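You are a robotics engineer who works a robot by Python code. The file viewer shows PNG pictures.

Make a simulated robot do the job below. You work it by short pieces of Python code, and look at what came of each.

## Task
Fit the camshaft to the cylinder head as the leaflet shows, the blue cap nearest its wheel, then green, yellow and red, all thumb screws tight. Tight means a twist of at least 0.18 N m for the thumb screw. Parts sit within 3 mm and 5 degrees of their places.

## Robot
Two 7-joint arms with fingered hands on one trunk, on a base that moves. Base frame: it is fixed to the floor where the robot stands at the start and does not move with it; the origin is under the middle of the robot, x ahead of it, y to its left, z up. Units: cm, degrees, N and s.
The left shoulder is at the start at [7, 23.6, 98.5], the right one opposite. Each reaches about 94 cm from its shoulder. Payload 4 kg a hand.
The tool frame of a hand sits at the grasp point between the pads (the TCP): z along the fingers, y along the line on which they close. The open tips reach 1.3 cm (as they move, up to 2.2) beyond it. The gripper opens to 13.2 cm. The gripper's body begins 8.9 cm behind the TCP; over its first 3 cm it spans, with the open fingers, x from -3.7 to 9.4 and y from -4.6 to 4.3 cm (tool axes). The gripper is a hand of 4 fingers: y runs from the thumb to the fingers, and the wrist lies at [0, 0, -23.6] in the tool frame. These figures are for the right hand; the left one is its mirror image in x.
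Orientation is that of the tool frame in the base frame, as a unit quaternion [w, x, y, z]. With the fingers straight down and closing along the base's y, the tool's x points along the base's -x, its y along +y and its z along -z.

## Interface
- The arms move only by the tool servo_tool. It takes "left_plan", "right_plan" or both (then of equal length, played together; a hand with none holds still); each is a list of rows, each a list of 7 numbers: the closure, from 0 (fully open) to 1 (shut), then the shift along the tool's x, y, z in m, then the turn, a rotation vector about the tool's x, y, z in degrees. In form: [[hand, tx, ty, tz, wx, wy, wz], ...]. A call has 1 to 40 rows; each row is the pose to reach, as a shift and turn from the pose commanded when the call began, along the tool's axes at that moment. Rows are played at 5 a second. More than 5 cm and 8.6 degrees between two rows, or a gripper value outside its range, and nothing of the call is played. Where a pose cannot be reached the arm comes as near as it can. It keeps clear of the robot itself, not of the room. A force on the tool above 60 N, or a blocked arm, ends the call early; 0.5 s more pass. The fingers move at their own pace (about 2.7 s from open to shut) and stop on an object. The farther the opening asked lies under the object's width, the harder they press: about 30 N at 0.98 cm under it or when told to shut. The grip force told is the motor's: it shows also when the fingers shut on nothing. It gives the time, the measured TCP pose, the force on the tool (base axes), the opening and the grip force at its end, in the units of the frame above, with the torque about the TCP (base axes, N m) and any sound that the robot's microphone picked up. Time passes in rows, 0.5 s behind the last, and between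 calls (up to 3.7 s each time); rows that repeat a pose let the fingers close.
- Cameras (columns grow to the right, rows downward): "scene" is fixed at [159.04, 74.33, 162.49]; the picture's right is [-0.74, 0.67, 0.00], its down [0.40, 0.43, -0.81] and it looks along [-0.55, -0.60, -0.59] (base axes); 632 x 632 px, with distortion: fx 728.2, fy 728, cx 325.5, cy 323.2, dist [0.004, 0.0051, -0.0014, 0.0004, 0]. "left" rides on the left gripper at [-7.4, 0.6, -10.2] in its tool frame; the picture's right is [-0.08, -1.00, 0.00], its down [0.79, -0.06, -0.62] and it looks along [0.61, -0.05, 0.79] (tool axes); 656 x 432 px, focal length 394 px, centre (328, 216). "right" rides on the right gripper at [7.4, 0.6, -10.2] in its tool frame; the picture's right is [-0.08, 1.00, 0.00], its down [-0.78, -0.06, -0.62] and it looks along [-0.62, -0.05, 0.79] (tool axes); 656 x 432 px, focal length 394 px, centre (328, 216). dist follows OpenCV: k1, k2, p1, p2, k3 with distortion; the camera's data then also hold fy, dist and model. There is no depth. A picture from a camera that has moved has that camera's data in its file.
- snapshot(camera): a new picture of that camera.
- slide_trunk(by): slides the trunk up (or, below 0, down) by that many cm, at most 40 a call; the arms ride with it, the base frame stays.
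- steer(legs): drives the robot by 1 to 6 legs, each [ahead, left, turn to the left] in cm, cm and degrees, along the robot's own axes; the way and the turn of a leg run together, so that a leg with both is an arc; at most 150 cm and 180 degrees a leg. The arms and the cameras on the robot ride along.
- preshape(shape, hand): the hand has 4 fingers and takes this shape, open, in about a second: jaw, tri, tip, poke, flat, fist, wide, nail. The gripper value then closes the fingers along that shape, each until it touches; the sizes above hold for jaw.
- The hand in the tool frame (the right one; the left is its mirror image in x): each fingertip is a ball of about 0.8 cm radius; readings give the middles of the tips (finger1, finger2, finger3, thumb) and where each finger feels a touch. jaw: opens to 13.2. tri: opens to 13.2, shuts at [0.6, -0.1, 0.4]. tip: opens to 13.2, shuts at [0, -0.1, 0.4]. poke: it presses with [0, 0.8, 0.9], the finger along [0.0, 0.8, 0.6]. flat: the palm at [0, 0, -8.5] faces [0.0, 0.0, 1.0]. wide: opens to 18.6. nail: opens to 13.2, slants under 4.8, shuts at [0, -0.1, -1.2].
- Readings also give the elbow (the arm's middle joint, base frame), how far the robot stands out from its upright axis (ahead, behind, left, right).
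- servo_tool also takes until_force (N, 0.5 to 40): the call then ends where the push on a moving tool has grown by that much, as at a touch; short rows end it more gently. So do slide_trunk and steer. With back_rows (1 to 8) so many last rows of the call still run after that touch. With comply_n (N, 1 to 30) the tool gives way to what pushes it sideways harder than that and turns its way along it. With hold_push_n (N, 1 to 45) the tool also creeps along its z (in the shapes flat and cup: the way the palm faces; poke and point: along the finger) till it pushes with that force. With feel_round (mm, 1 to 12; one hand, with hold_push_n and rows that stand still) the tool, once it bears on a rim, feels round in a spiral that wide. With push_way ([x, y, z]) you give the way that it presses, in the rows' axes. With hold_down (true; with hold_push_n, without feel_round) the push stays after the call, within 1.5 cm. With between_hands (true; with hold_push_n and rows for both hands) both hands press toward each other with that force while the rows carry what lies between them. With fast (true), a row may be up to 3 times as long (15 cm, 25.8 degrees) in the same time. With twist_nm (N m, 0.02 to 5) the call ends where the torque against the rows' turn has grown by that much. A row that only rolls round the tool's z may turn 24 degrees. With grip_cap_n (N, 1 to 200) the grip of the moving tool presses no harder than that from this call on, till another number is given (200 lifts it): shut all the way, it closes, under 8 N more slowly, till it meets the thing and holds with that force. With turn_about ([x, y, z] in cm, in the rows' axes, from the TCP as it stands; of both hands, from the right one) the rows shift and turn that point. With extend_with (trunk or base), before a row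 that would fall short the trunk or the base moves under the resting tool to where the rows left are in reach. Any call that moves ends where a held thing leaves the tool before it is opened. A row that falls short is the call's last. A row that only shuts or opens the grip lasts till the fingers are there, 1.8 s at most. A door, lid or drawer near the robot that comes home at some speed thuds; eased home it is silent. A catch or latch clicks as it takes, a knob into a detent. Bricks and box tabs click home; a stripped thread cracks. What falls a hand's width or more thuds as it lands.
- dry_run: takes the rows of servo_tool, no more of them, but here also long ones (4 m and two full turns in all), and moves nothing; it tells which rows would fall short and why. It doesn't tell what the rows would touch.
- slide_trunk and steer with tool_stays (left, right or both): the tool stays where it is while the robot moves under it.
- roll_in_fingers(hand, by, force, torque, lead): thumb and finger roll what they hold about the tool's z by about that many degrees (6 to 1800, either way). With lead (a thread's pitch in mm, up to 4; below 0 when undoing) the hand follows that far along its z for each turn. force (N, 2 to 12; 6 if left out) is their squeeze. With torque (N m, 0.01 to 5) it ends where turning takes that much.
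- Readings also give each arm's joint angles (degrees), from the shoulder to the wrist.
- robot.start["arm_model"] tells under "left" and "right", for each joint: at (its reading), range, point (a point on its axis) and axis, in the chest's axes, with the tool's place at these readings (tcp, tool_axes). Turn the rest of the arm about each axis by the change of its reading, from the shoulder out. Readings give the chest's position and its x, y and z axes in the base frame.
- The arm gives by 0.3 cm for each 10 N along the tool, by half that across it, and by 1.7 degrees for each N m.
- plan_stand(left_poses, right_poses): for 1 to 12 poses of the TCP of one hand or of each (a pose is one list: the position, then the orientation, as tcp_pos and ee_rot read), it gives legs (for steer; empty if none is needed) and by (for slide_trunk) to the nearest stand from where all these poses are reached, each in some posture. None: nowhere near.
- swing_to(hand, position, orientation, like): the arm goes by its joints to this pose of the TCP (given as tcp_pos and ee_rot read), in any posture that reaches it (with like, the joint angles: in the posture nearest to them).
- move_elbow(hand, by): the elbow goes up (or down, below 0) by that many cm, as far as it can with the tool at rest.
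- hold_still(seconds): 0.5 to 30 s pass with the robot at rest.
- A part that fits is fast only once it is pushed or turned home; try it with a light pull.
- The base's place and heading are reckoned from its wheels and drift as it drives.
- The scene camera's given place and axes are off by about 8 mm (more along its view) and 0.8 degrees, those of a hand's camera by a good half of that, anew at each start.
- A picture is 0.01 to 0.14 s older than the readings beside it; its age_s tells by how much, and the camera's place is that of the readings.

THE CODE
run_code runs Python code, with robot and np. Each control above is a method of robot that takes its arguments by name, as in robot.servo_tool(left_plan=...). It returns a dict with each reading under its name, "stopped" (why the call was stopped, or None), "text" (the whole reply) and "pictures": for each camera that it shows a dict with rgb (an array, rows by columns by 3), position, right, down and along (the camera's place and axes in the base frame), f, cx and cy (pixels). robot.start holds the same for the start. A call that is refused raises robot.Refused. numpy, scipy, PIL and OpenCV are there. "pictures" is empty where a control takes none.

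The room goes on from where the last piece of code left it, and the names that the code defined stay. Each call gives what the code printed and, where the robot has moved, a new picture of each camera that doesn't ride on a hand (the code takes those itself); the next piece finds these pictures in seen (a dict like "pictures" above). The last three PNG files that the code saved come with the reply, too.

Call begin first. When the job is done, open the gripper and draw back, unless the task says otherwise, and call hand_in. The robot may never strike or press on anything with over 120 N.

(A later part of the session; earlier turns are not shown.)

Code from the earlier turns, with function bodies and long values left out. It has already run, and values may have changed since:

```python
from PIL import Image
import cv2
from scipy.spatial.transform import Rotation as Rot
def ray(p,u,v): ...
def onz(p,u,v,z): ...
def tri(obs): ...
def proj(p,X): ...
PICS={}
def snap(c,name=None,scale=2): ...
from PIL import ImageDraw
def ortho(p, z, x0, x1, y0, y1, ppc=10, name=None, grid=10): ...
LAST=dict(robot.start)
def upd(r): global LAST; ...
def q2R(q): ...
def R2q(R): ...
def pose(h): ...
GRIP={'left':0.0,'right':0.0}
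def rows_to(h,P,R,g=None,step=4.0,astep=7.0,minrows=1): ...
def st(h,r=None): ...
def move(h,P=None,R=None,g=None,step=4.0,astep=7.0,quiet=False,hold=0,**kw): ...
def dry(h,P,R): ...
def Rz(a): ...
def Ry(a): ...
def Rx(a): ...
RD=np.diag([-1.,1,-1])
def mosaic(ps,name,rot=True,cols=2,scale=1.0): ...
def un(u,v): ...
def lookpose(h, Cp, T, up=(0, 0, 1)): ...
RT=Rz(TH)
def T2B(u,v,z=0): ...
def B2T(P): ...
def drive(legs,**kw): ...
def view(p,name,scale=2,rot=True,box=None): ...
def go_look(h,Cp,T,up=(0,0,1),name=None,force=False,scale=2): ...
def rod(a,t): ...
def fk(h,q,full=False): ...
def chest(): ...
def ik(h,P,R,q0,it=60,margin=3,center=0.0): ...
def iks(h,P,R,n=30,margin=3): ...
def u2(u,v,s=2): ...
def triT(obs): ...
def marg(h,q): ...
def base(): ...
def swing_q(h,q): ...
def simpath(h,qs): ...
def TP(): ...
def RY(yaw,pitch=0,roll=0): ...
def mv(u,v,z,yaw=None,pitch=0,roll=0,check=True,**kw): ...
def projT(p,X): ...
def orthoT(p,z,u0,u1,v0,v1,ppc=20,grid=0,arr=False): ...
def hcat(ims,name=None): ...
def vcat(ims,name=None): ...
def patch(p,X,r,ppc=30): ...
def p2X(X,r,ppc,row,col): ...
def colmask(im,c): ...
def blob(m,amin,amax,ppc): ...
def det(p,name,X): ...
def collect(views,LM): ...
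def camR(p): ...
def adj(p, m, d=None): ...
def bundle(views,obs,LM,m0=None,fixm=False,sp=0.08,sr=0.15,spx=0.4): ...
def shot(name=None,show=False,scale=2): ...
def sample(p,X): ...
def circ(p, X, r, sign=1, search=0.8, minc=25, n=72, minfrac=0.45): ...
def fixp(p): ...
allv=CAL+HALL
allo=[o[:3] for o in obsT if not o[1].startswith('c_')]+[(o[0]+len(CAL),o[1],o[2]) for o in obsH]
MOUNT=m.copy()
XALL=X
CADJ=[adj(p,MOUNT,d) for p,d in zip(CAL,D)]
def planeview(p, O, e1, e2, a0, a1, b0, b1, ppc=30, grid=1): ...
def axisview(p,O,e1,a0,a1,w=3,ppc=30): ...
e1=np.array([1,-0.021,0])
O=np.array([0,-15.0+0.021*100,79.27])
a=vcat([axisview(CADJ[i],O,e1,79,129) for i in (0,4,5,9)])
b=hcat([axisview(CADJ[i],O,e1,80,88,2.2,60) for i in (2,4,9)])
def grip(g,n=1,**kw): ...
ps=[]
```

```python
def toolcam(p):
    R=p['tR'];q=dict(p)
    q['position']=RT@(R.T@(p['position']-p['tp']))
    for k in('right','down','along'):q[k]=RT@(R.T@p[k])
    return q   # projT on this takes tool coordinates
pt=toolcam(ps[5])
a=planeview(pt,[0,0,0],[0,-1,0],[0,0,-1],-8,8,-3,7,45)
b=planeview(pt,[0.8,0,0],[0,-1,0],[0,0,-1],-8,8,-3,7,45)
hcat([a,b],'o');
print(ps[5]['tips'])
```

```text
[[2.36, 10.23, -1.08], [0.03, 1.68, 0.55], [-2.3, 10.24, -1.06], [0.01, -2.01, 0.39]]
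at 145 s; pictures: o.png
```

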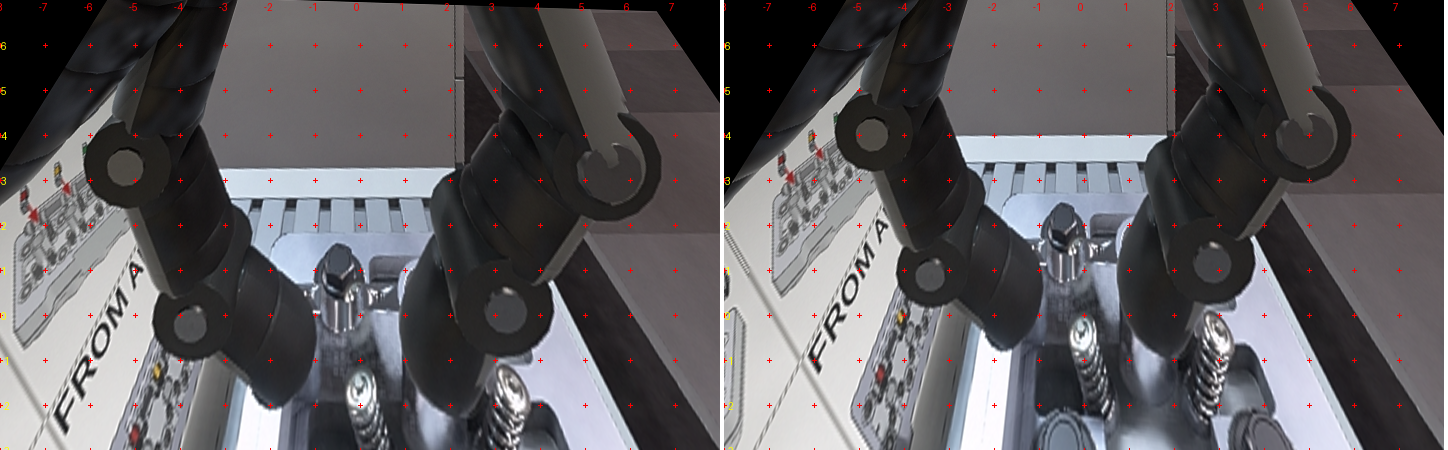

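```python
DR=[np.eye(3),np.zeros(3)]   # reported T coords = DR[0]@map + DR[1]
def m2b(X): return RT@(DR[0]@np.array(X,float)+DR[1])
def b2m(P): return DR[0].T@(RT.T@np.array(P,float)-DR[1])
def Rm2b(R): return RT@DR[0]@R
def Rb2m(R): return DR[0].T@RT.T@R
def RYm(yaw,pitch=0,roll=0):
    return Rz(yaw)@Ry(pitch)@Rx(roll)@RD
def shot(name=None,show=False,scale=2):
    p=dict(snap('right'))
    # express in drift-free frame
    p['position']=RT@b2m(p['position'])
    for k in('right','down','along'):p[k]=RT@Rb2m(np.array(p[k]))
    p=fixp(p);p['q']=LAST['right_joint angles'];p['base']=base();p['tips']=LAST['right_fingertips']
    p=adj(p,MOUNT);p['P']=RT.T@p['tp'];p['R']=RT.T@p['tR']
    if name:PICS[name]=p
    if show:view(p,name or 'a',scale)
    return p
def cur():
    p=shot();return p['P'],p['R']
def ypr(R):
    return Rot.from_matrix(R@RD.T).as_euler('ZYX',degrees=True)
def stat():
    P,R=cur();Fm=LAST['right_wrist_force']
    print('P',P,'ypr',ypr(R),'F',Rb2m(np.array(Fm)),'M',Rb2m(np.array(LAST['right_moment'])),'w',LAST['right_gripper_width'],'gf',LAST['right_grasp_force'],'q',np.round(LAST['right_joint angles']).astype(int),LAST.get('stopped'))
def rows_rel(P,R,P0,R0,g=None,step=4.0,astep=7.0,minrows=1,via=None):
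    d=R0.T@(np.array(P,float)-P0);w=Rot.from_matrix(R0.T@R).as_rotvec(degrees=True)
    n=int(max(minrows,np.ceil(np.linalg.norm(d)/step),np.ceil(np.linalg.norm(w)/astep)))
    if g is None:g=GRIP['right']
    return [[float(g)]+list(map(float,d*(i/n)/100))+list(map(float,w*i/n)) for i in range(1,n+1)]
def play(rows,**kw):
    LAST.pop('right_mean force',None)
    r=upd(robot.servo_tool(right_plan=rows,**kw));GRIP['right']=rows[-1][0]
    if r['stopped']:print('STOP:',r['stopped'])
    return r
def go(P=None,ang=None,R=None,g=None,step=4.0,astep=7.0,hold=1,check=True,minrows=1,**kw):
    P0,R0=cur()
    if ang is not None:R=RYm(*ang) if hasattr(ang,'__len__') else RYm(ang)
    if R is None:R=R0
    if P is None:P=P0
    rows=rows_rel(P,R,P0,R0,g,step,astep,minrows)
    if check:
        t=robot.dry_run(right_plan=rows)['text']
        if 'every row' not in t: raise RuntimeError('unreachable '+t.split('\n')[0])
    return play(rows+[rows[-1]]*hold,**kw)
def rel(d,w=(0,0,0),g=None,step=1.0,hold=1,minrows=1,**kw):
    # shift d (cm) and turn w (deg rotvec) in map axes, from the commanded pose
    R0=Rb2m(pose('right')[1])
    rows=rows_rel(np.array(d,float),Rot.from_rotvec(w,degrees=True).as_matrix()@R0,np.zeros(3),R0,g,step,5.0,minrows)
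    return play(rows+[rows[-1]]*hold,**kw)
def trunk(by,**kw):
    return upd(robot.slide_trunk(by=by,**kw))
def fit2d(Ma,Ob,rot=True):
    Ma=np.array(Ma);Ob=np.array(Ob);a=Ma-Ma.mean(0);b=Ob-Ob.mean(0)
    th=np.arctan2((a[:,0]*b[:,1]-a[:,1]*b[:,0]).sum(),(a[:,:2]*b[:,:2]).sum()) if rot else 0
    R=Rz(np.degrees(th));t=Ob.mean(0)-R@Ma.mean(0);t[2]=0
    print('fit: rot %.2f'%np.degrees(th),'shift at centre',Ob.mean(0)-Ma.mean(0),'res',np.linalg.norm(Ma@R.T+t-Ob,axis=1))
    return R,t
def apply_fit(R,t):
    DR[1]=DR[0]@t+DR[1];DR[0]=DR[0]@R
def tray_obs(p,names):
    Ma=[];Ob=[]
    for n in names:
        X=XALL[n];d=det(p,n,X)
        if d: Ma.append(X);Ob.append(B2T(onz(p,*d[0],X[2])))
    return Ma,Ob
def head_obs(p,search=1.0):
    Ma=[];Ob=[]
    for k in range(4):
        X=XALL['t%d'%k];uv=projT(p,X)
        if not(0<uv[0]<656 and 0<uv[1]<432):continue
        c=circ(p,X,1.6,search=search)
        if c and c[2]>0.55 and abs(c[1]-1.6)<0.05:Ma.append(X);Ob.append(c[0])
    return Ma,Ob
upd(robot.preshape(shape='jaw',hand='right'));GRIP['right']=0
go([100,-60,104],0);trunk(8);stat()
drive([[44,0,0]])
trunk(-10)
go([93,-18,98],(0,10));p=shot('a',True)
Ma,Ob=tray_obs(p,[n for n in XALL if n[0] in 'hs']);fit2d(Ma,Ob);
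```

```text
P [ 99.93 -60.03 111.91] ypr [-0.08  0.34 -0.21] F [-0.27  0.16  0.  ] M [-0.01 -0.02 -0.03] w 13.15 gf 0.1 q [  4 137 -93 105  -3  32  87] None
base [32.24, -15.22, 101.9] T [ 28.56 -21.34] stop None
fit: rot -0.30 shift at centre [-0.02  0.22  0.  ] res [0.02 0.01 0.01 0.01 0.02]
at 154 s; pictures: scene, a.png
```

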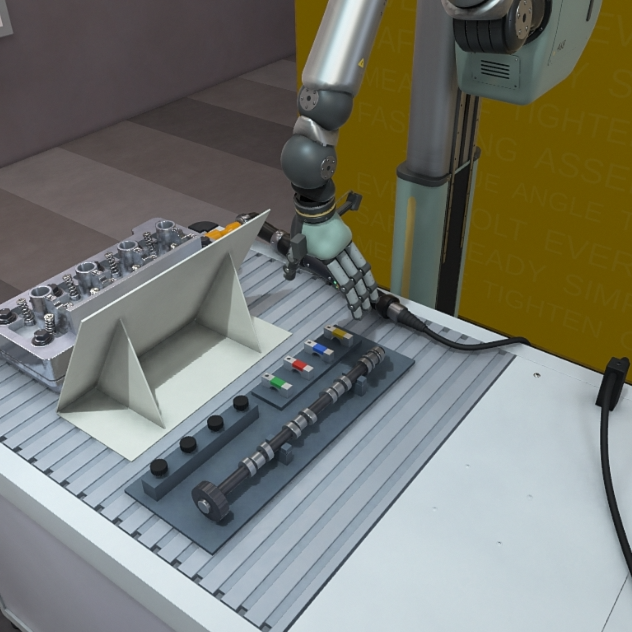

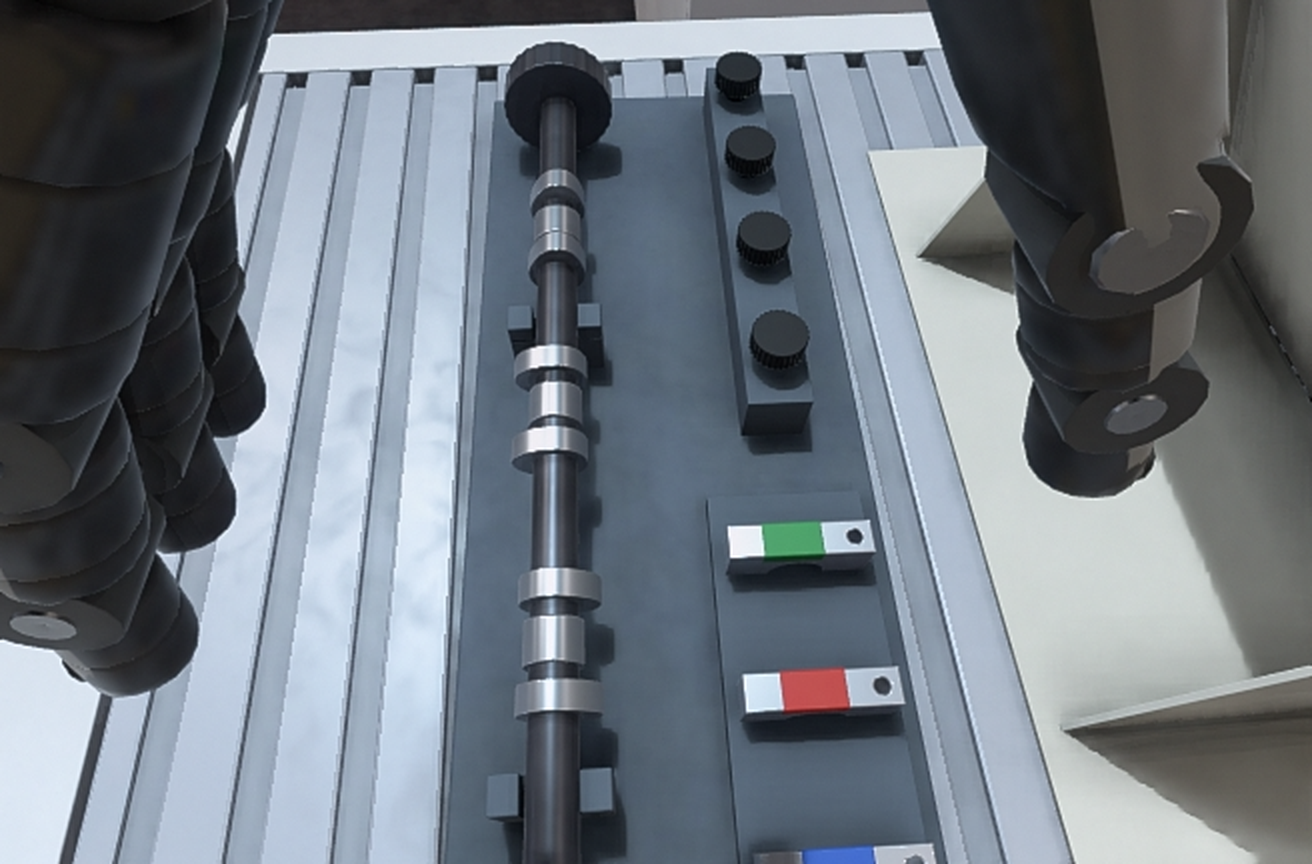

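```python
apply_fit(*fit2d(Ma,Ob))
go([100,-15,96],90,g=0.62)
go([100.6,-15.01,90],178.8);trunk(-3)
go([100.6,-15.01,84],178.8,step=2);stat()
p=shot('sh0',True)
a=axisview(p,O,e1,79,105,3,50);a.save('o.png')
```

```text
fit: rot -0.30 shift at centre [-0.02  0.22  0.  ] res [0.02 0.01 0.01 0.01 0.02]
P [100.65 -14.95  84.03] ypr [178.9    0.2    0.17] F [ 0.35  0.75 -0.1 ] M [ 0.01 -0.    0.  ] w 5.01 gf 0.0 q [-37 115 -78  93  27  18 -74] None
n [0.02 1.   0.02]
at 163 s; pictures: scene, sh0.png, o.png
```

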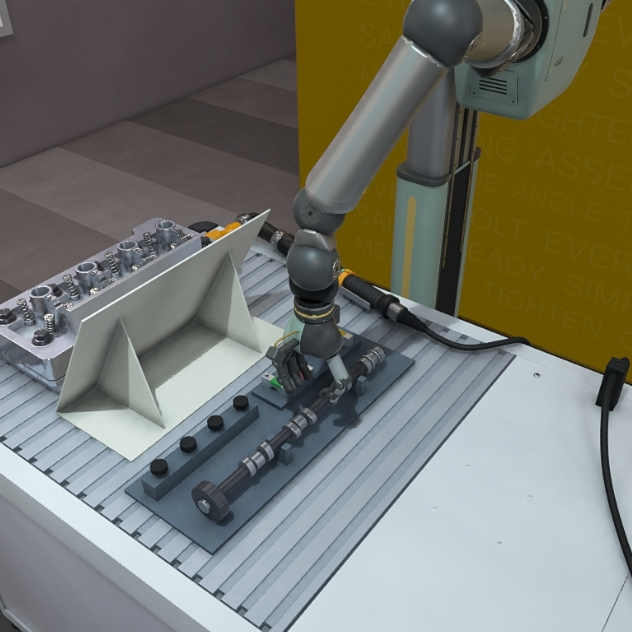

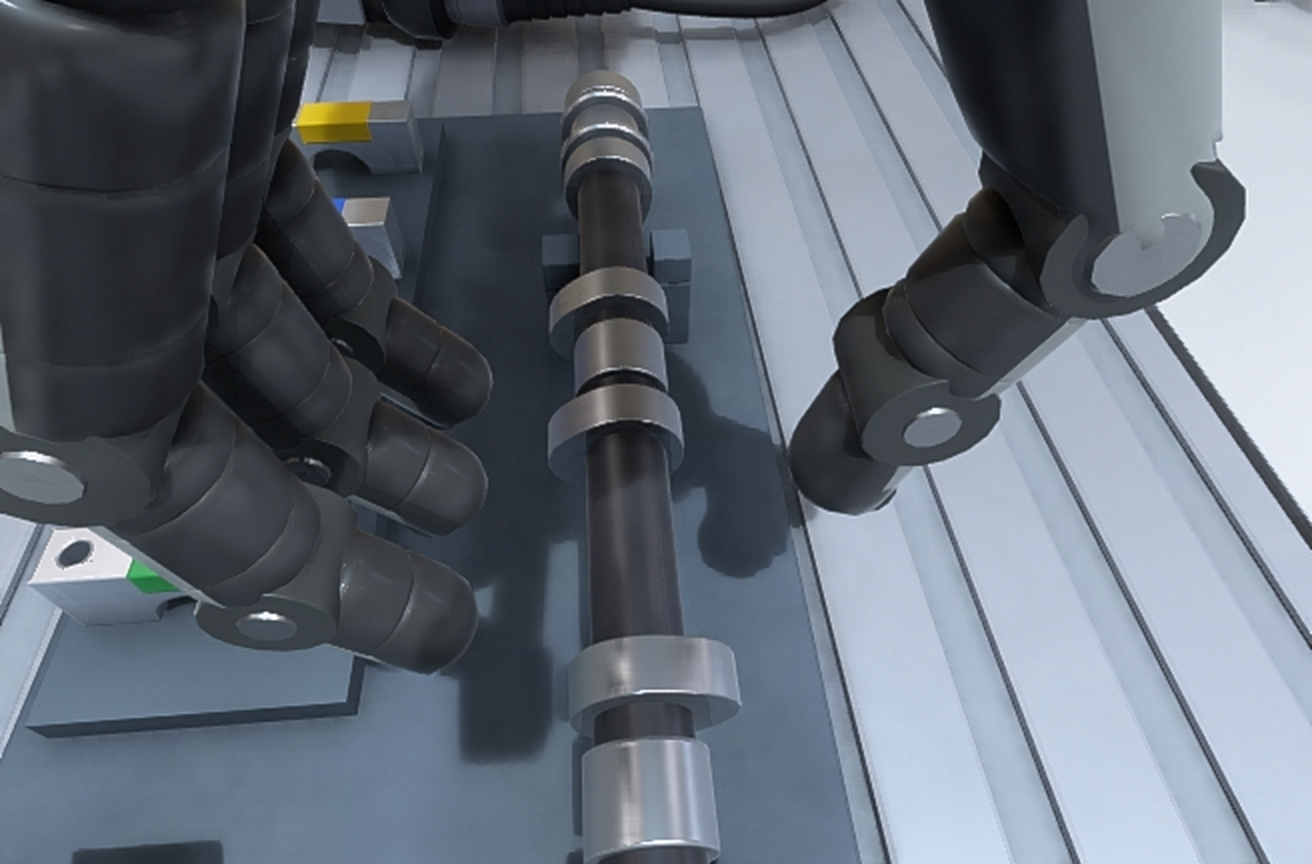

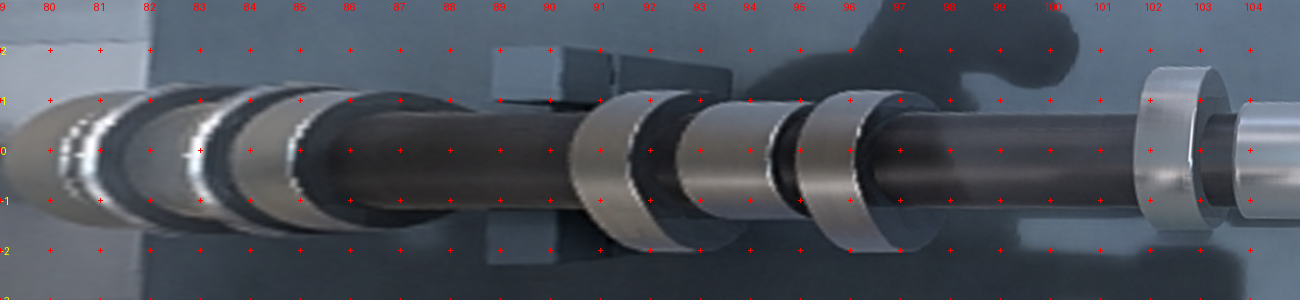

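```python
go([100,-17,90],178.8,g=0.0)
CAL2=[]
for P,a in [([100,-22,86],(180,0)),([92,-22,85],(180,0)),([108,-21,96],(180,5)),([100,-21,88],(135,0)),([86,-24,86],(135,10)),([88,-21,88],(60,10)),([86,-23,85],(0,0)),([95,-22,85],(0,0)),([95,-19,98],(0,10)),([92,-21,86],(-45,0)),([90,-22,85],(-75,0))]:
    try:
        go(P,a);CAL2.append(shot())
    except RuntimeError as e: print(P,e)
mosaic(CAL2,'m1',cols=3,scale=0.75)
```

```text
at 183 s; pictures: scene, m1.png
```

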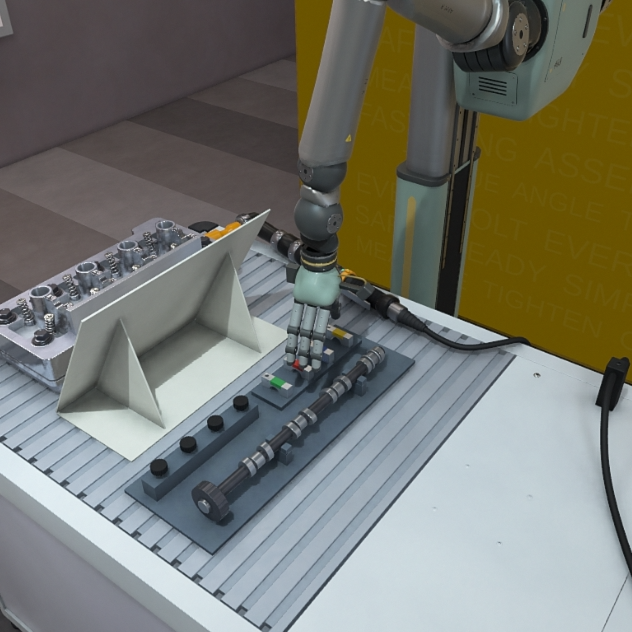

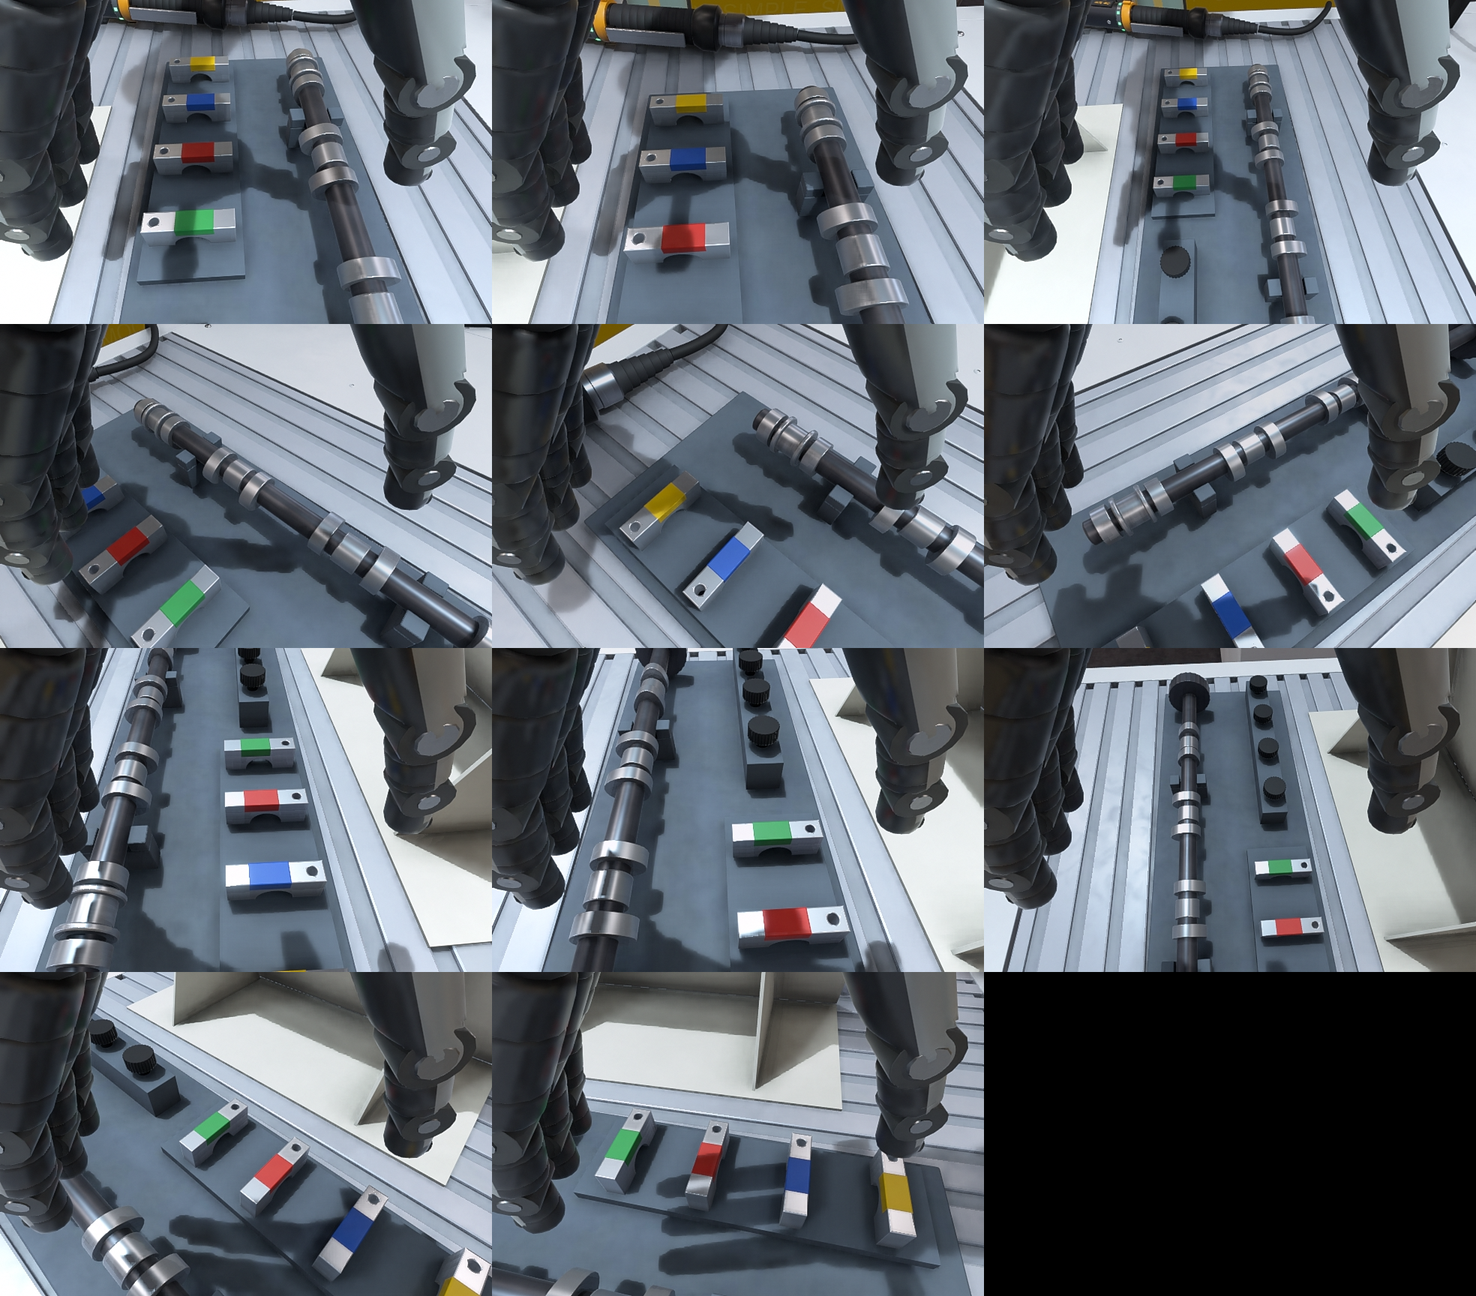

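```python
LMh={n:X for n,X in XALL.items() if n[0] in 'hs'}
o2=collect(CAL2,LMh)
for n in ('h_green','h_red','h_blue'):
    print(n,[(o[0],(B2T(onz(CAL2[o[0]],*o[2],XALL[n][2]))-XALL[n])[:2].round(2).tolist()) for o in o2 if o[1]==n])
m2,D2,X2=bundle(CAL2,o2,LMh,m0=MOUNT,sp=0.04,sr=0.05,spx=0.3);print(D2);print({n:X2[n]-XALL[n] for n in X2})
```

```text
h_green [(0, [0.05, -0.32]), (2, [0.13, -0.12]), (3, [0.01, -0.13]), (5, [-0.24, -0.12]), (6, [-0.01, -0.18]), (7, [0.12, -0.14]), (8, [-0.1, -0.01]), (9, [0.05, -0.05]), (10, [0.06, -0.22])]
h_red [(0, [0.08, -0.35]), (1, [-0.04, -0.28]), (2, [0.18, -0.12]), (3, [0.03, -0.14]), (5, [-0.23, -0.11]), (6, [-0.04, -0.16]), (7, [0.1, -0.15]), (8, [-0.08, -0.02]), (9, [0.09, -0.07]), (10, [0.05, -0.21])]
h_blue [(0, [0.11, -0.37]), (1, [-0.02, -0.29]), (2, [0.2, -0.13]), (4, [-0.06, -0.22]), (6, [-0.05, -0.15]), (9, [0.13, -0.08]), (10, [0.02, -0.19])]
rms px 0.13909813134974025 mount [ 0.24 -0.3  -0.31  0.07 -0.3  -0.17] +- [0.04 0.04 0.22 0.09 0.09 0.16]
[[-0.04  0.11  0.    0.01  0.   -0.05]
 [ 0.01  0.04 -0.02  0.01 -0.   -0.  ]
 [-0.02 -0.06  0.04 -0.04  0.03  0.02]
 [-0.03 -0.04  0.01 -0.01  0.01 -0.  ]
 [ 0.   -0.05 -0.   -0.01 -0.   -0.  ]
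 [ 0.08 -0.01  0.05 -0.01 -0.03  0.02]
 [ 0.01  0.05 -0.04 -0.01  0.05  0.07]
 [-0.04  0.02 -0.11  0.01  0.03 -0.02]
 [ 0.06 -0.02  0.05 -0.02 -0.03  0.03]
 [-0.05 -0.02  0.05  0.01 -0.05 -0.08]
 [ 0.03  0.01 -0.07  0.01  0.01  0.01]]
{'h_green': array([ 0.04, -0.18,  0.19]), 'h_red': array([ 0.01, -0.2 ,  0.18]), 'h_blue': array([-0.04, -0.23,  0.16]), 'h_yellow': array([-0.05, -0.28,  0.15]), 's_0': array([ 0.04, -0.13,  0.28]), 's_1': array([-0.07, -0.09,  0.38]), 's_2': array([-0.15, -0.03,  0.45])}
at 183 s; pictures: none, as the robot has not moved
```

```python
allv2=allv+CAL2;allo2=allo+[(o[0]+len(allv),'b'+o[1],o[2]) for o in o2]
m3,D3,X3=bundle(allv2,allo2,{**XALL,**{'b'+n:X for n,X in X2.items()}},m0=MOUNT,sp=0.05,sr=0.05,spx=0.3)
for n in X3:print(n,X3[n])
MOUNT=m3.copy()
pt=toolcam(adj(ps[5],MOUNT))
planeview(pt,[0,0,0],[0,-1,0],[0,0,-1],-4,4,-3,3,100,0.5).save('o.png')
```

```text
rms px 0.11408728344243646 mount [ 0.21 -0.25 -0.13  0.07 -0.32 -0.08] +- [0.03 0.03 0.15 0.06 0.06 0.08]
h_green [ 98.29 -27.38  79.  ]
h_red [ 92.28 -27.25  79.02]
h_blue [ 86.28 -27.12  79.04]
h_yellow [ 80.29 -26.96  79.09]
s_0 [107.36 -25.32  80.86]
s_1 [113.39 -25.44  80.83]
s_2 [119.45 -25.57  80.79]
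s_3 [125.36 -25.6   80.88]
t0 [ 82.87 -67.3   89.33]
t1 [ 93.11 -67.26  89.44]
t2 [103.34 -67.25  89.47]
t3 [113.57 -67.21  89.49]
bh_green [ 98.32 -27.52  78.95]
bh_red [ 92.3  -27.4   78.95]
bh_blue [ 86.27 -27.28  78.94]
bh_yellow [ 80.29 -27.17  78.97]
bs_0 [107.37 -25.42  80.89]
bs_1 [113.27 -25.52  80.96]
bs_2 [119.25 -25.61  80.97]
at 183 s; pictures: o.png
```

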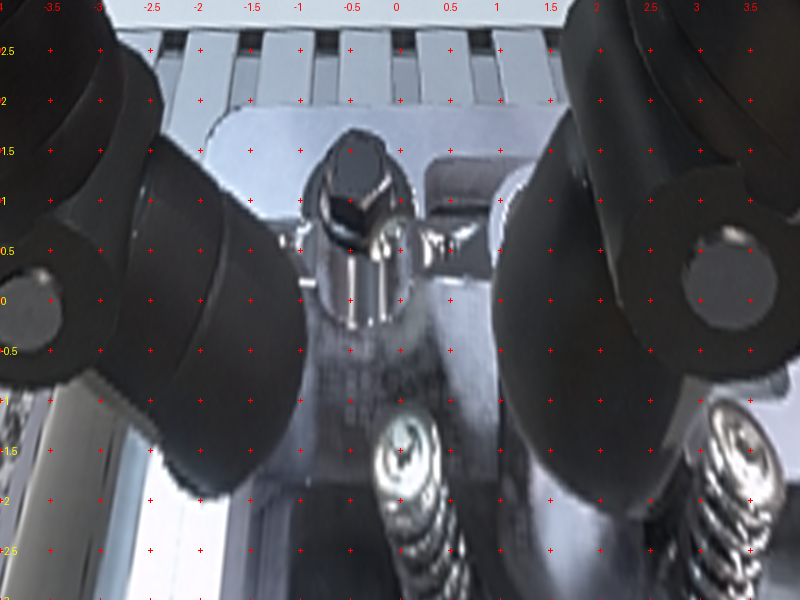

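```python
MOUNT[2]=0.0
XALL={n:X-np.array([0,0,0.13]) for n,X in X3.items() if n[0]!='b'}
for n in XALL:
    if n[0] in 'hs':XALL[n][1]-=0.14
go([95,-17,90],0);go([100,-15.2,90],90,g=0.62);go([100.6,-15.2,88],178.8)
go([100.6,-15.2,83],178.8,step=2);p=shot()
O=np.array([0,-15.2+0.021*100,79.27])
a=axisview(p,O,e1,79,105,3,50)
go([100.6,-15.2,79.5],178.8,step=1,until_force=5);stat()
p=shot('sh1',True);b=axisview(p,O,e1,79,105,3,50);vcat([a,b],'o');
```

```text
n [0.02 1.   0.02]
P [100.7  -15.3   79.51] ypr [179.1   -0.07   0.17] F [ 0.47  0.31 -0.6 ] M [-0.   -0.02 -0.01] w 5.02 gf 0.2 q [-46 110 -69  88  27  16 -73] None
n [0.02 1.   0.04]
at 195 s; pictures: scene, sh1.png, o.png
```

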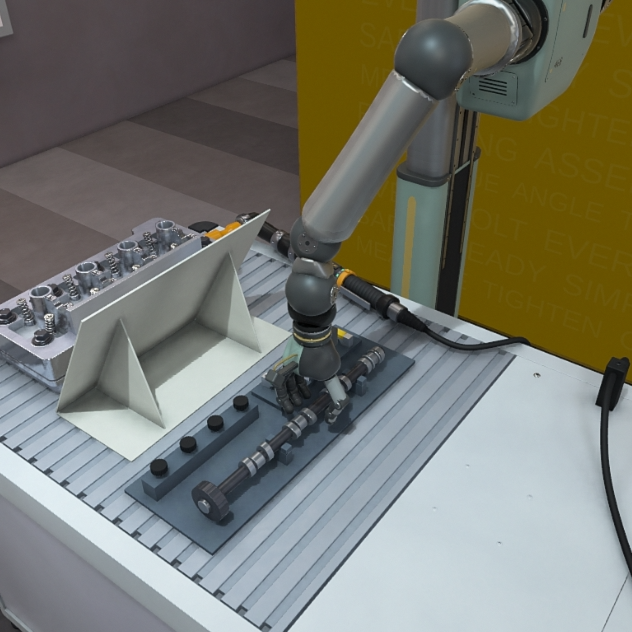

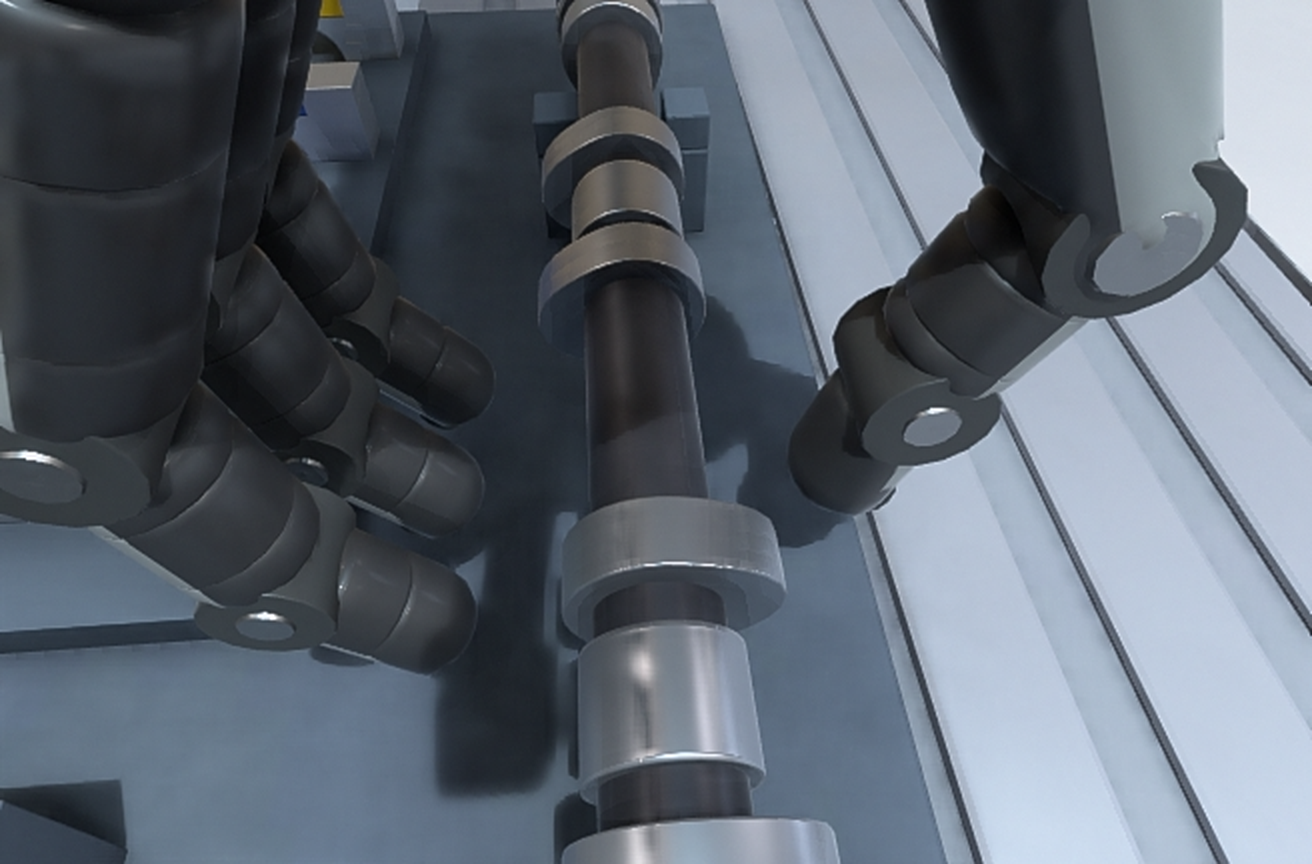

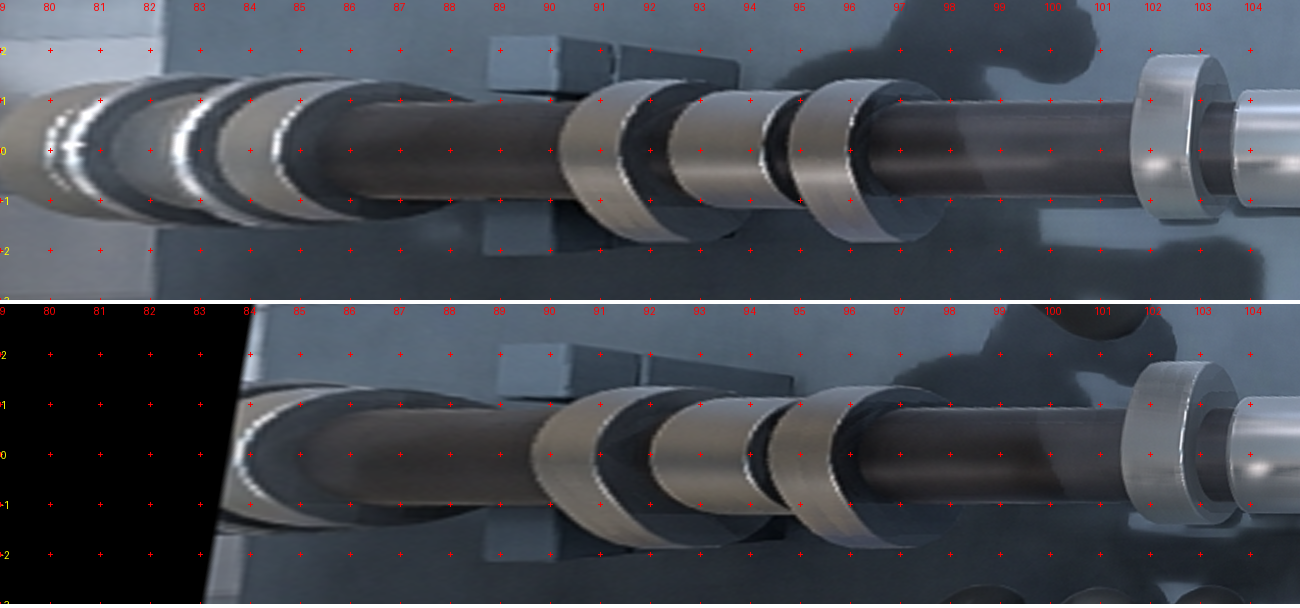

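```python
def still(s=1.0):
    r=upd(robot.hold_still(seconds=s));return Rb2m(np.array(r['right_mean force'])),Rb2m(np.array(r['right_moment']))
rel([-0.12,0.05,0])
print(still())
grip(0.75,1);grip(1.0,3);stat();print(LAST['right_fingertips'],[ (k,v) for k,v in LAST.items() if 'touch' in k])
print(still())
for k in range(3):
    rel([0,0,0.2]);print(cur()[0],still(),LAST['right_fingertips'])
p=shot('sh2',True);print(LAST['text'])
```

```text
(array([-0.15, -0.04, -0.04]), array([-0.01, -0.01,  0.  ]))
P [100.44 -15.14  79.48] ypr [179.06  -0.02   0.2 ] F [-0.43 -0.12 -4.3 ] M [-0.04 -0.04  0.02] w 1.69 gf 29.7 q [-46 110 -69  88  26  15 -73] None
[[2.26, 1.67, 0.52], [0.03, 1.24, 0.5], [-2.32, 1.31, 0.48], [0.03, -1.61, 0.2]] [('right_touch', [[2.38, 1.19, 0.32], [-0.02, 0.82, 0.29], [-2.32, 0.75, 0.34], [-0.06, -1.08, 0.29]])]
(array([-0.27, -0.21, -4.65]), array([ 0.01, -0.03, -0.03]))
[100.47 -15.14  79.7 ] (array([ 0.66, -0.43, -5.68]), array([-0.01,  0.01, -0.05])) [[2.21, 1.84, 0.47], [0.03, 1.24, 0.5], [-2.32, 1.31, 0.48], [0.03, -1.61, 0.2]]
[100.45 -15.19  79.7 ] (array([ 2.04, -0.45, -9.04]), array([ 0.  ,  0.02, -0.02])) [[2.21, 1.84, 0.47], [0.03, 1.24, 0.5], [-2.32, 1.31, 0.48], [0.03, -1.61, 0.2]]
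[100.3  -15.18  79.92] (array([ -0.71,  -0.01, -11.36]), array([-0.08,  0.08, -0.03])) [[2.28, 1.76, 0.51], [0.03, 1.24, 0.5], [-2.26, 1.16, 0.48], [0.03, -1.61, 0.2]]
time: 205.6
left_tcp_pos: [0.89, 31.43, 131.97]
left_ee_rot: [0.001, 0.775, -0.632, 0.0]
left_wrist_force: [-0.4, -0.2, -0.4]
left_mean force: [0.09, 0.07, 0.04]
left_moment: [-0.01, 0.03, -0.02]
left_gripper_width: 13.16
left_grasp_force: 0.1
left_shape: jaw
left_fingertips: [[-2.29, 7.38, 0.48], [0.08, 7.36, 0.5], [2.24, 7.38, 0.51], [0.04, -7.52, 0.32]]
left_joint angles: [156.9, 15.7, -142.5, 85.5, -78.0, 63.6, -134.9]
left_elbow: [-3.23, 0.62, 159.26]
right_tcp_pos: [101.3, 5.26, 79.87]
right_ee_rot: [0.003, 0.996, 0.09, -0.001]
right_wrist_force: [1.1, -0.7, -11.8]
right_mean force: [-0.69, -0.15, -11.36]
right_moment: [-0.09, 0.06, -0.03]
right_gripper_width: 1.69
right_grasp_force: 30.2
right_shape: jaw
right_fingertips: [[2.28, 1.76, 0.51], [0.03, 1.24, 0.5], [-2.26, 1.16, 0.48], [0.03, -1.61, 0.2]]
right_touch: [[2.25, 1.16, 0.4], [0.01, 0.81, 0.32], [-2.26, 0.7, 0.3], [-0.01, -1.13, 0.32]]
right_joint angles: [-45.7, 110.9, -69.3, 88.9, 27.0, 15.4, -72.6]
right_elbow: [84.83, 10.98, 134.69]
trunk travel left (down, up): [-76.5, 17.5]
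robot x, y, heading: [32.24, -15.21, 101.9]
stands out: [62.0, 28.8, 38.6, 82.1]
chest position: [32.35, -14.83, 128.64]
chest axes: [[-0.2056, 0.9786, -0.0021], [-0.9786, -0.2056, 0.0032], [0.0027, 0.0027, 1.0]]
at 206 s; pictures: scene, sh2.png
```

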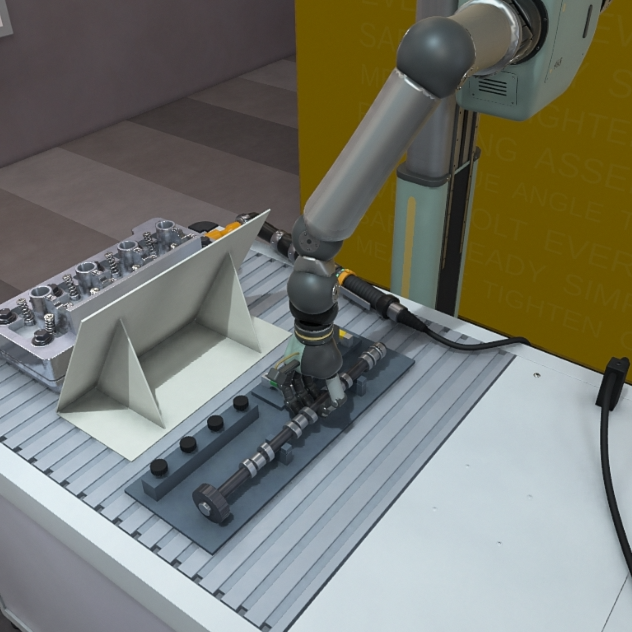

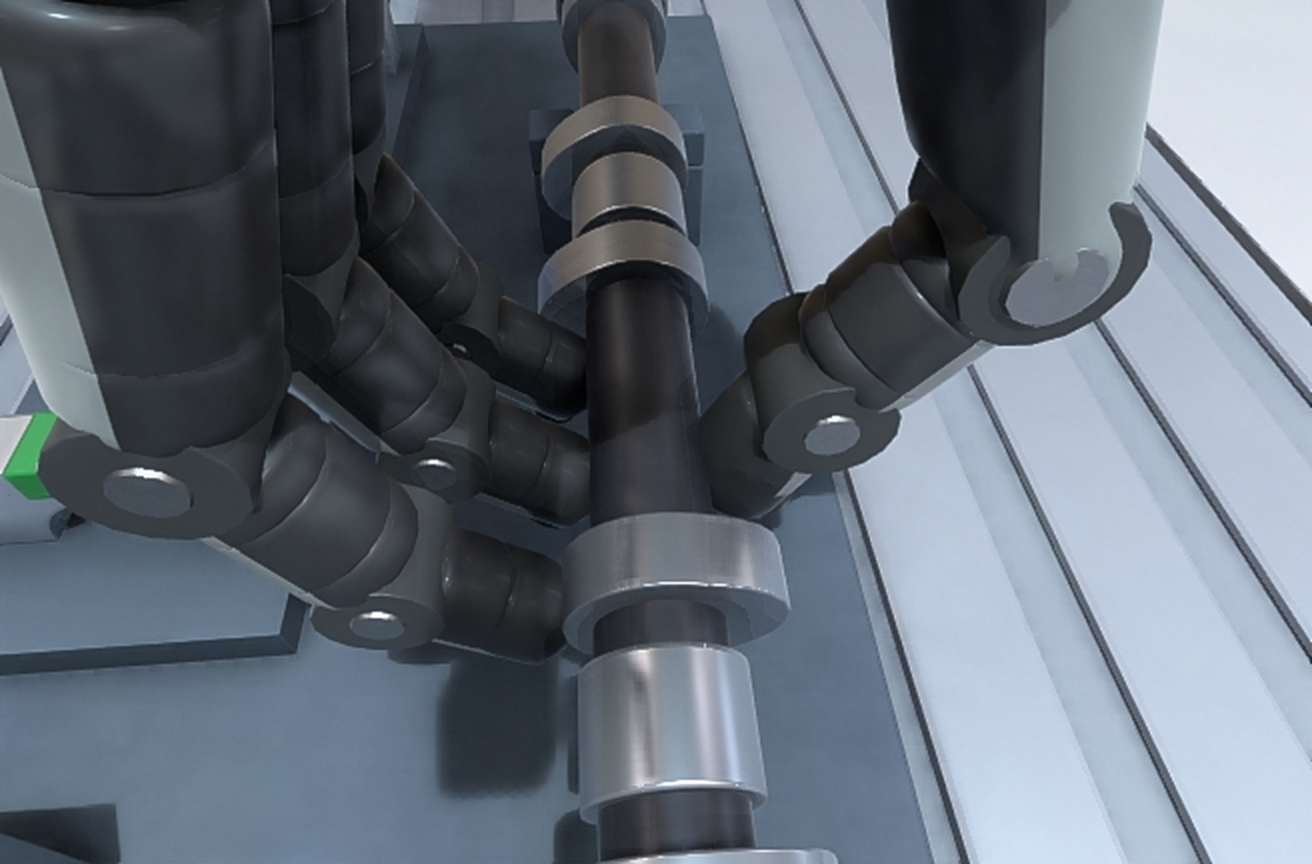

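```python
for k in range(4):
    rel([0,0,0.3]);print(cur()[0],ypr(cur()[1]),still(),LAST['right_fingertips'])
p=shot('sh2',True)
s=snap('scene');view(s,'sc',4,rot=False,box=(170,320,420,550))
```

```text
[100.35 -15.27  80.15] [179.    -0.23   0.16] (array([  0.91,  -0.13, -14.29]), array([-0.04,  0.06, -0.04])) [[2.28, 1.76, 0.51], [0.03, 1.24, 0.5], [-2.26, 1.16, 0.48], [0.03, -1.61, 0.2]]
[100.33 -15.17  80.76] [178.98  -0.19   0.03] (array([  1.37,  -0.38, -14.89]), array([ 0.  ,  0.12, -0.07])) [[2.33, 1.73, 0.44], [0.0, 1.2, 0.53], [-2.26, 1.16, 0.48], [0.04, -1.82, 0.3]]
[100.43 -15.17  81.14] [178.99  -0.2   -0.03] (array([  0.6 ,  -0.19, -14.73]), array([-0.05,  0.09, -0.07])) [[2.33, 1.73, 0.44], [0.0, 1.2, 0.53], [-2.26, 1.16, 0.48], [0.04, -1.82, 0.3]]
[100.42 -15.14  81.32] [178.85  -0.25   0.03] (array([  0.96,  -0.26, -14.56]), array([ 0.01,  0.11, -0.05])) [[2.33, 1.73, 0.44], [0.0, 1.2, 0.53], [-2.26, 1.16, 0.48], [0.04, -1.82, 0.3]]
at 213 s; pictures: scene, sh2.png, sc.png
```

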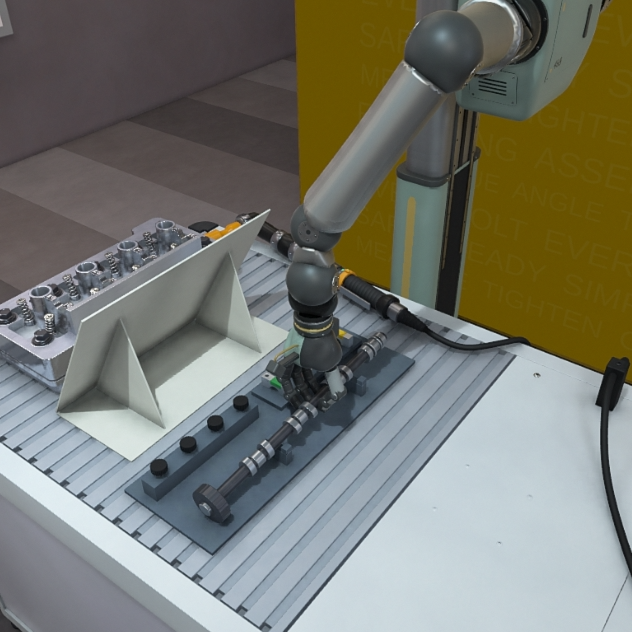

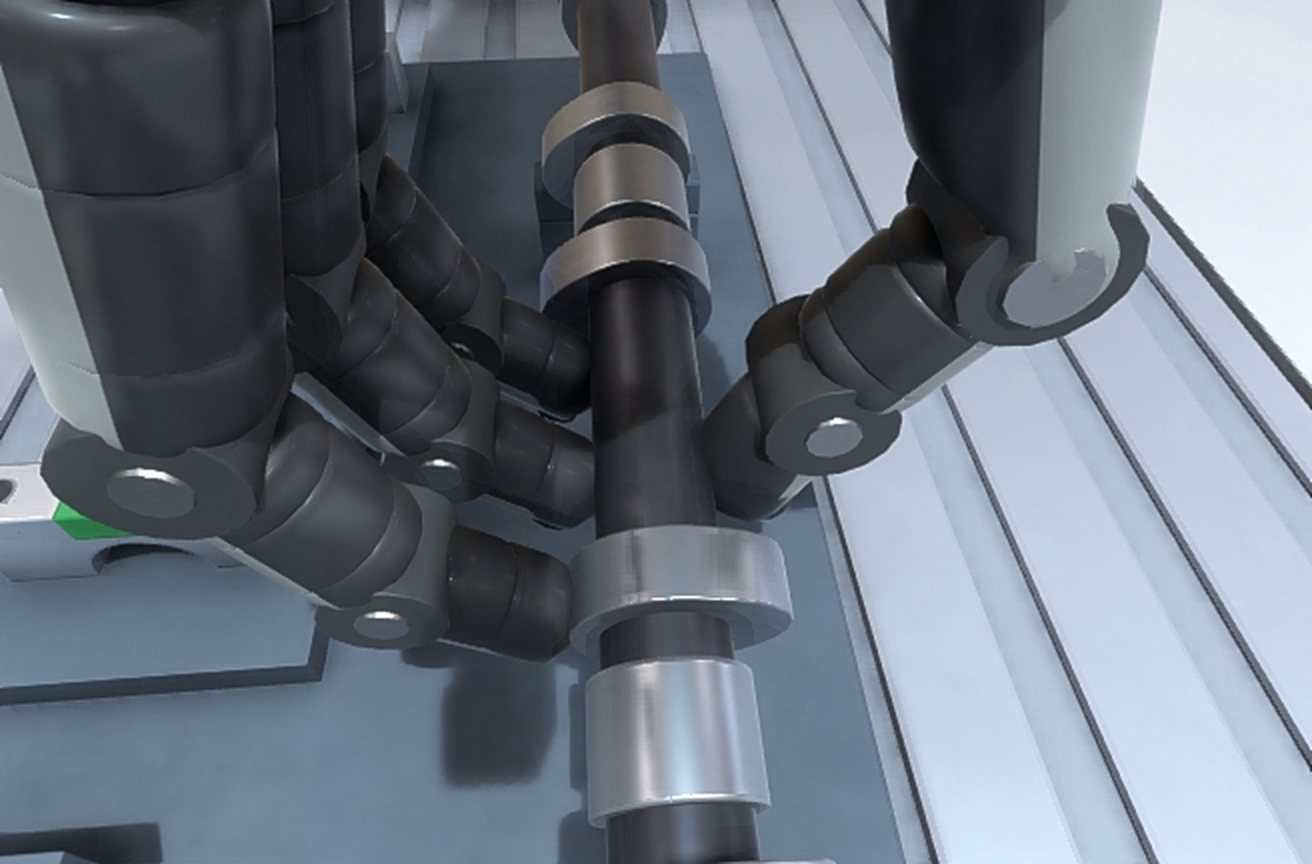

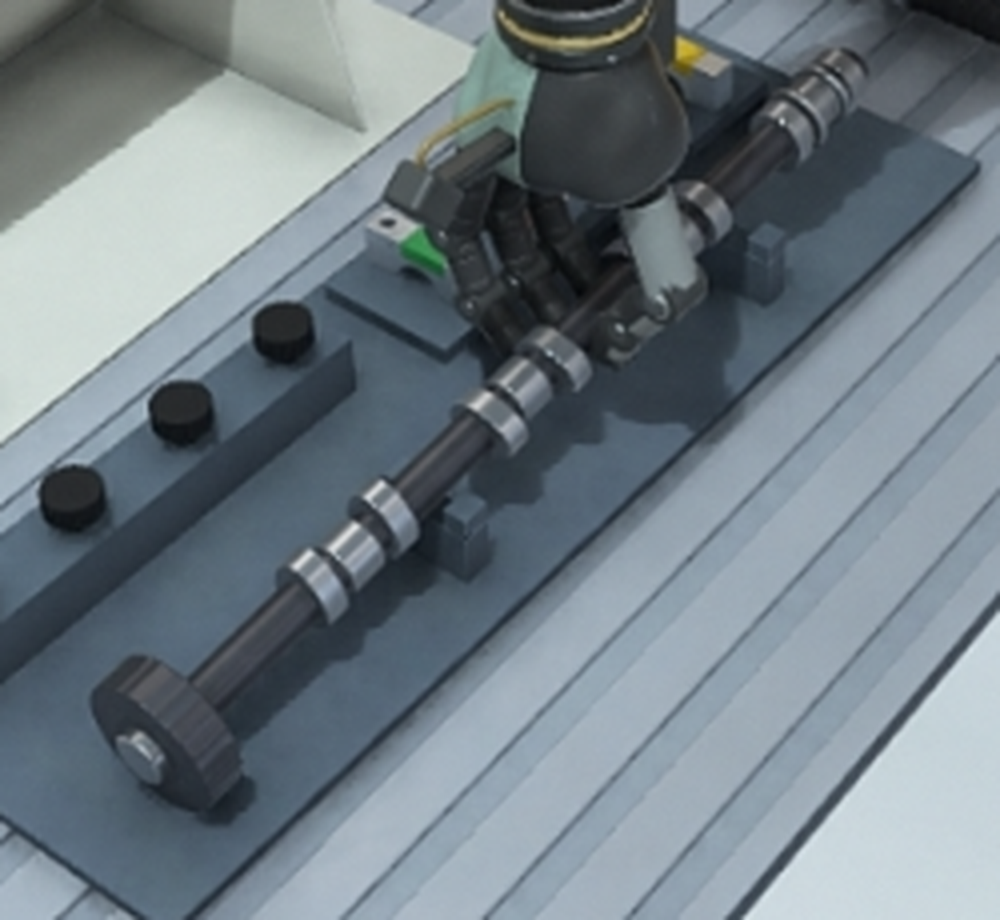

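```python
rel([-1.2,0.03,0],step=0.3);print(cur()[0],still(0.5))
for k in range(7):
    rel([0,0,-0.3]);F,M=still(0.5);P=cur()[0];print(P,F,M)
    if F[2]>-3 or P[2]<79.45:break
p=shot('sh2',True)
s=snap('scene');view(s,'sc',4,rot=False,box=(170,320,420,550))
```

```text
[ 99.25 -15.13  81.36] (array([  0.34,  -0.29, -14.2 ]), array([-0.03,  0.13, -0.02]))
[ 99.12 -15.04  81.  ] [ -0.64  -0.32 -14.23] [-0.06  0.1  -0.07]
[ 99.02 -15.01  80.82] [  0.02  -0.26 -14.26] [-0.02  0.05 -0.09]
[ 99.14 -15.14  80.57] [ -1.74  -1.27 -13.37] [ 0.01  0.05 -0.09]
[ 99.1  -15.15  80.2 ] [ -0.63  -1.22 -14.04] [-0.04 -0.01 -0.13]
[ 99.2  -15.22  79.93] [  0.2   -0.27 -11.9 ] [-0.03 -0.03 -0.11]
[ 99.23 -15.15  79.75] [-1.29 -0.85 -8.72] [ 0.01 -0.09 -0.1 ]
[ 99.19 -15.24  79.52] [-2.06 -1.11 -7.03] [-0.01 -0.11 -0.12]
at 222 s; pictures: scene, sh2.png, sc.png
```

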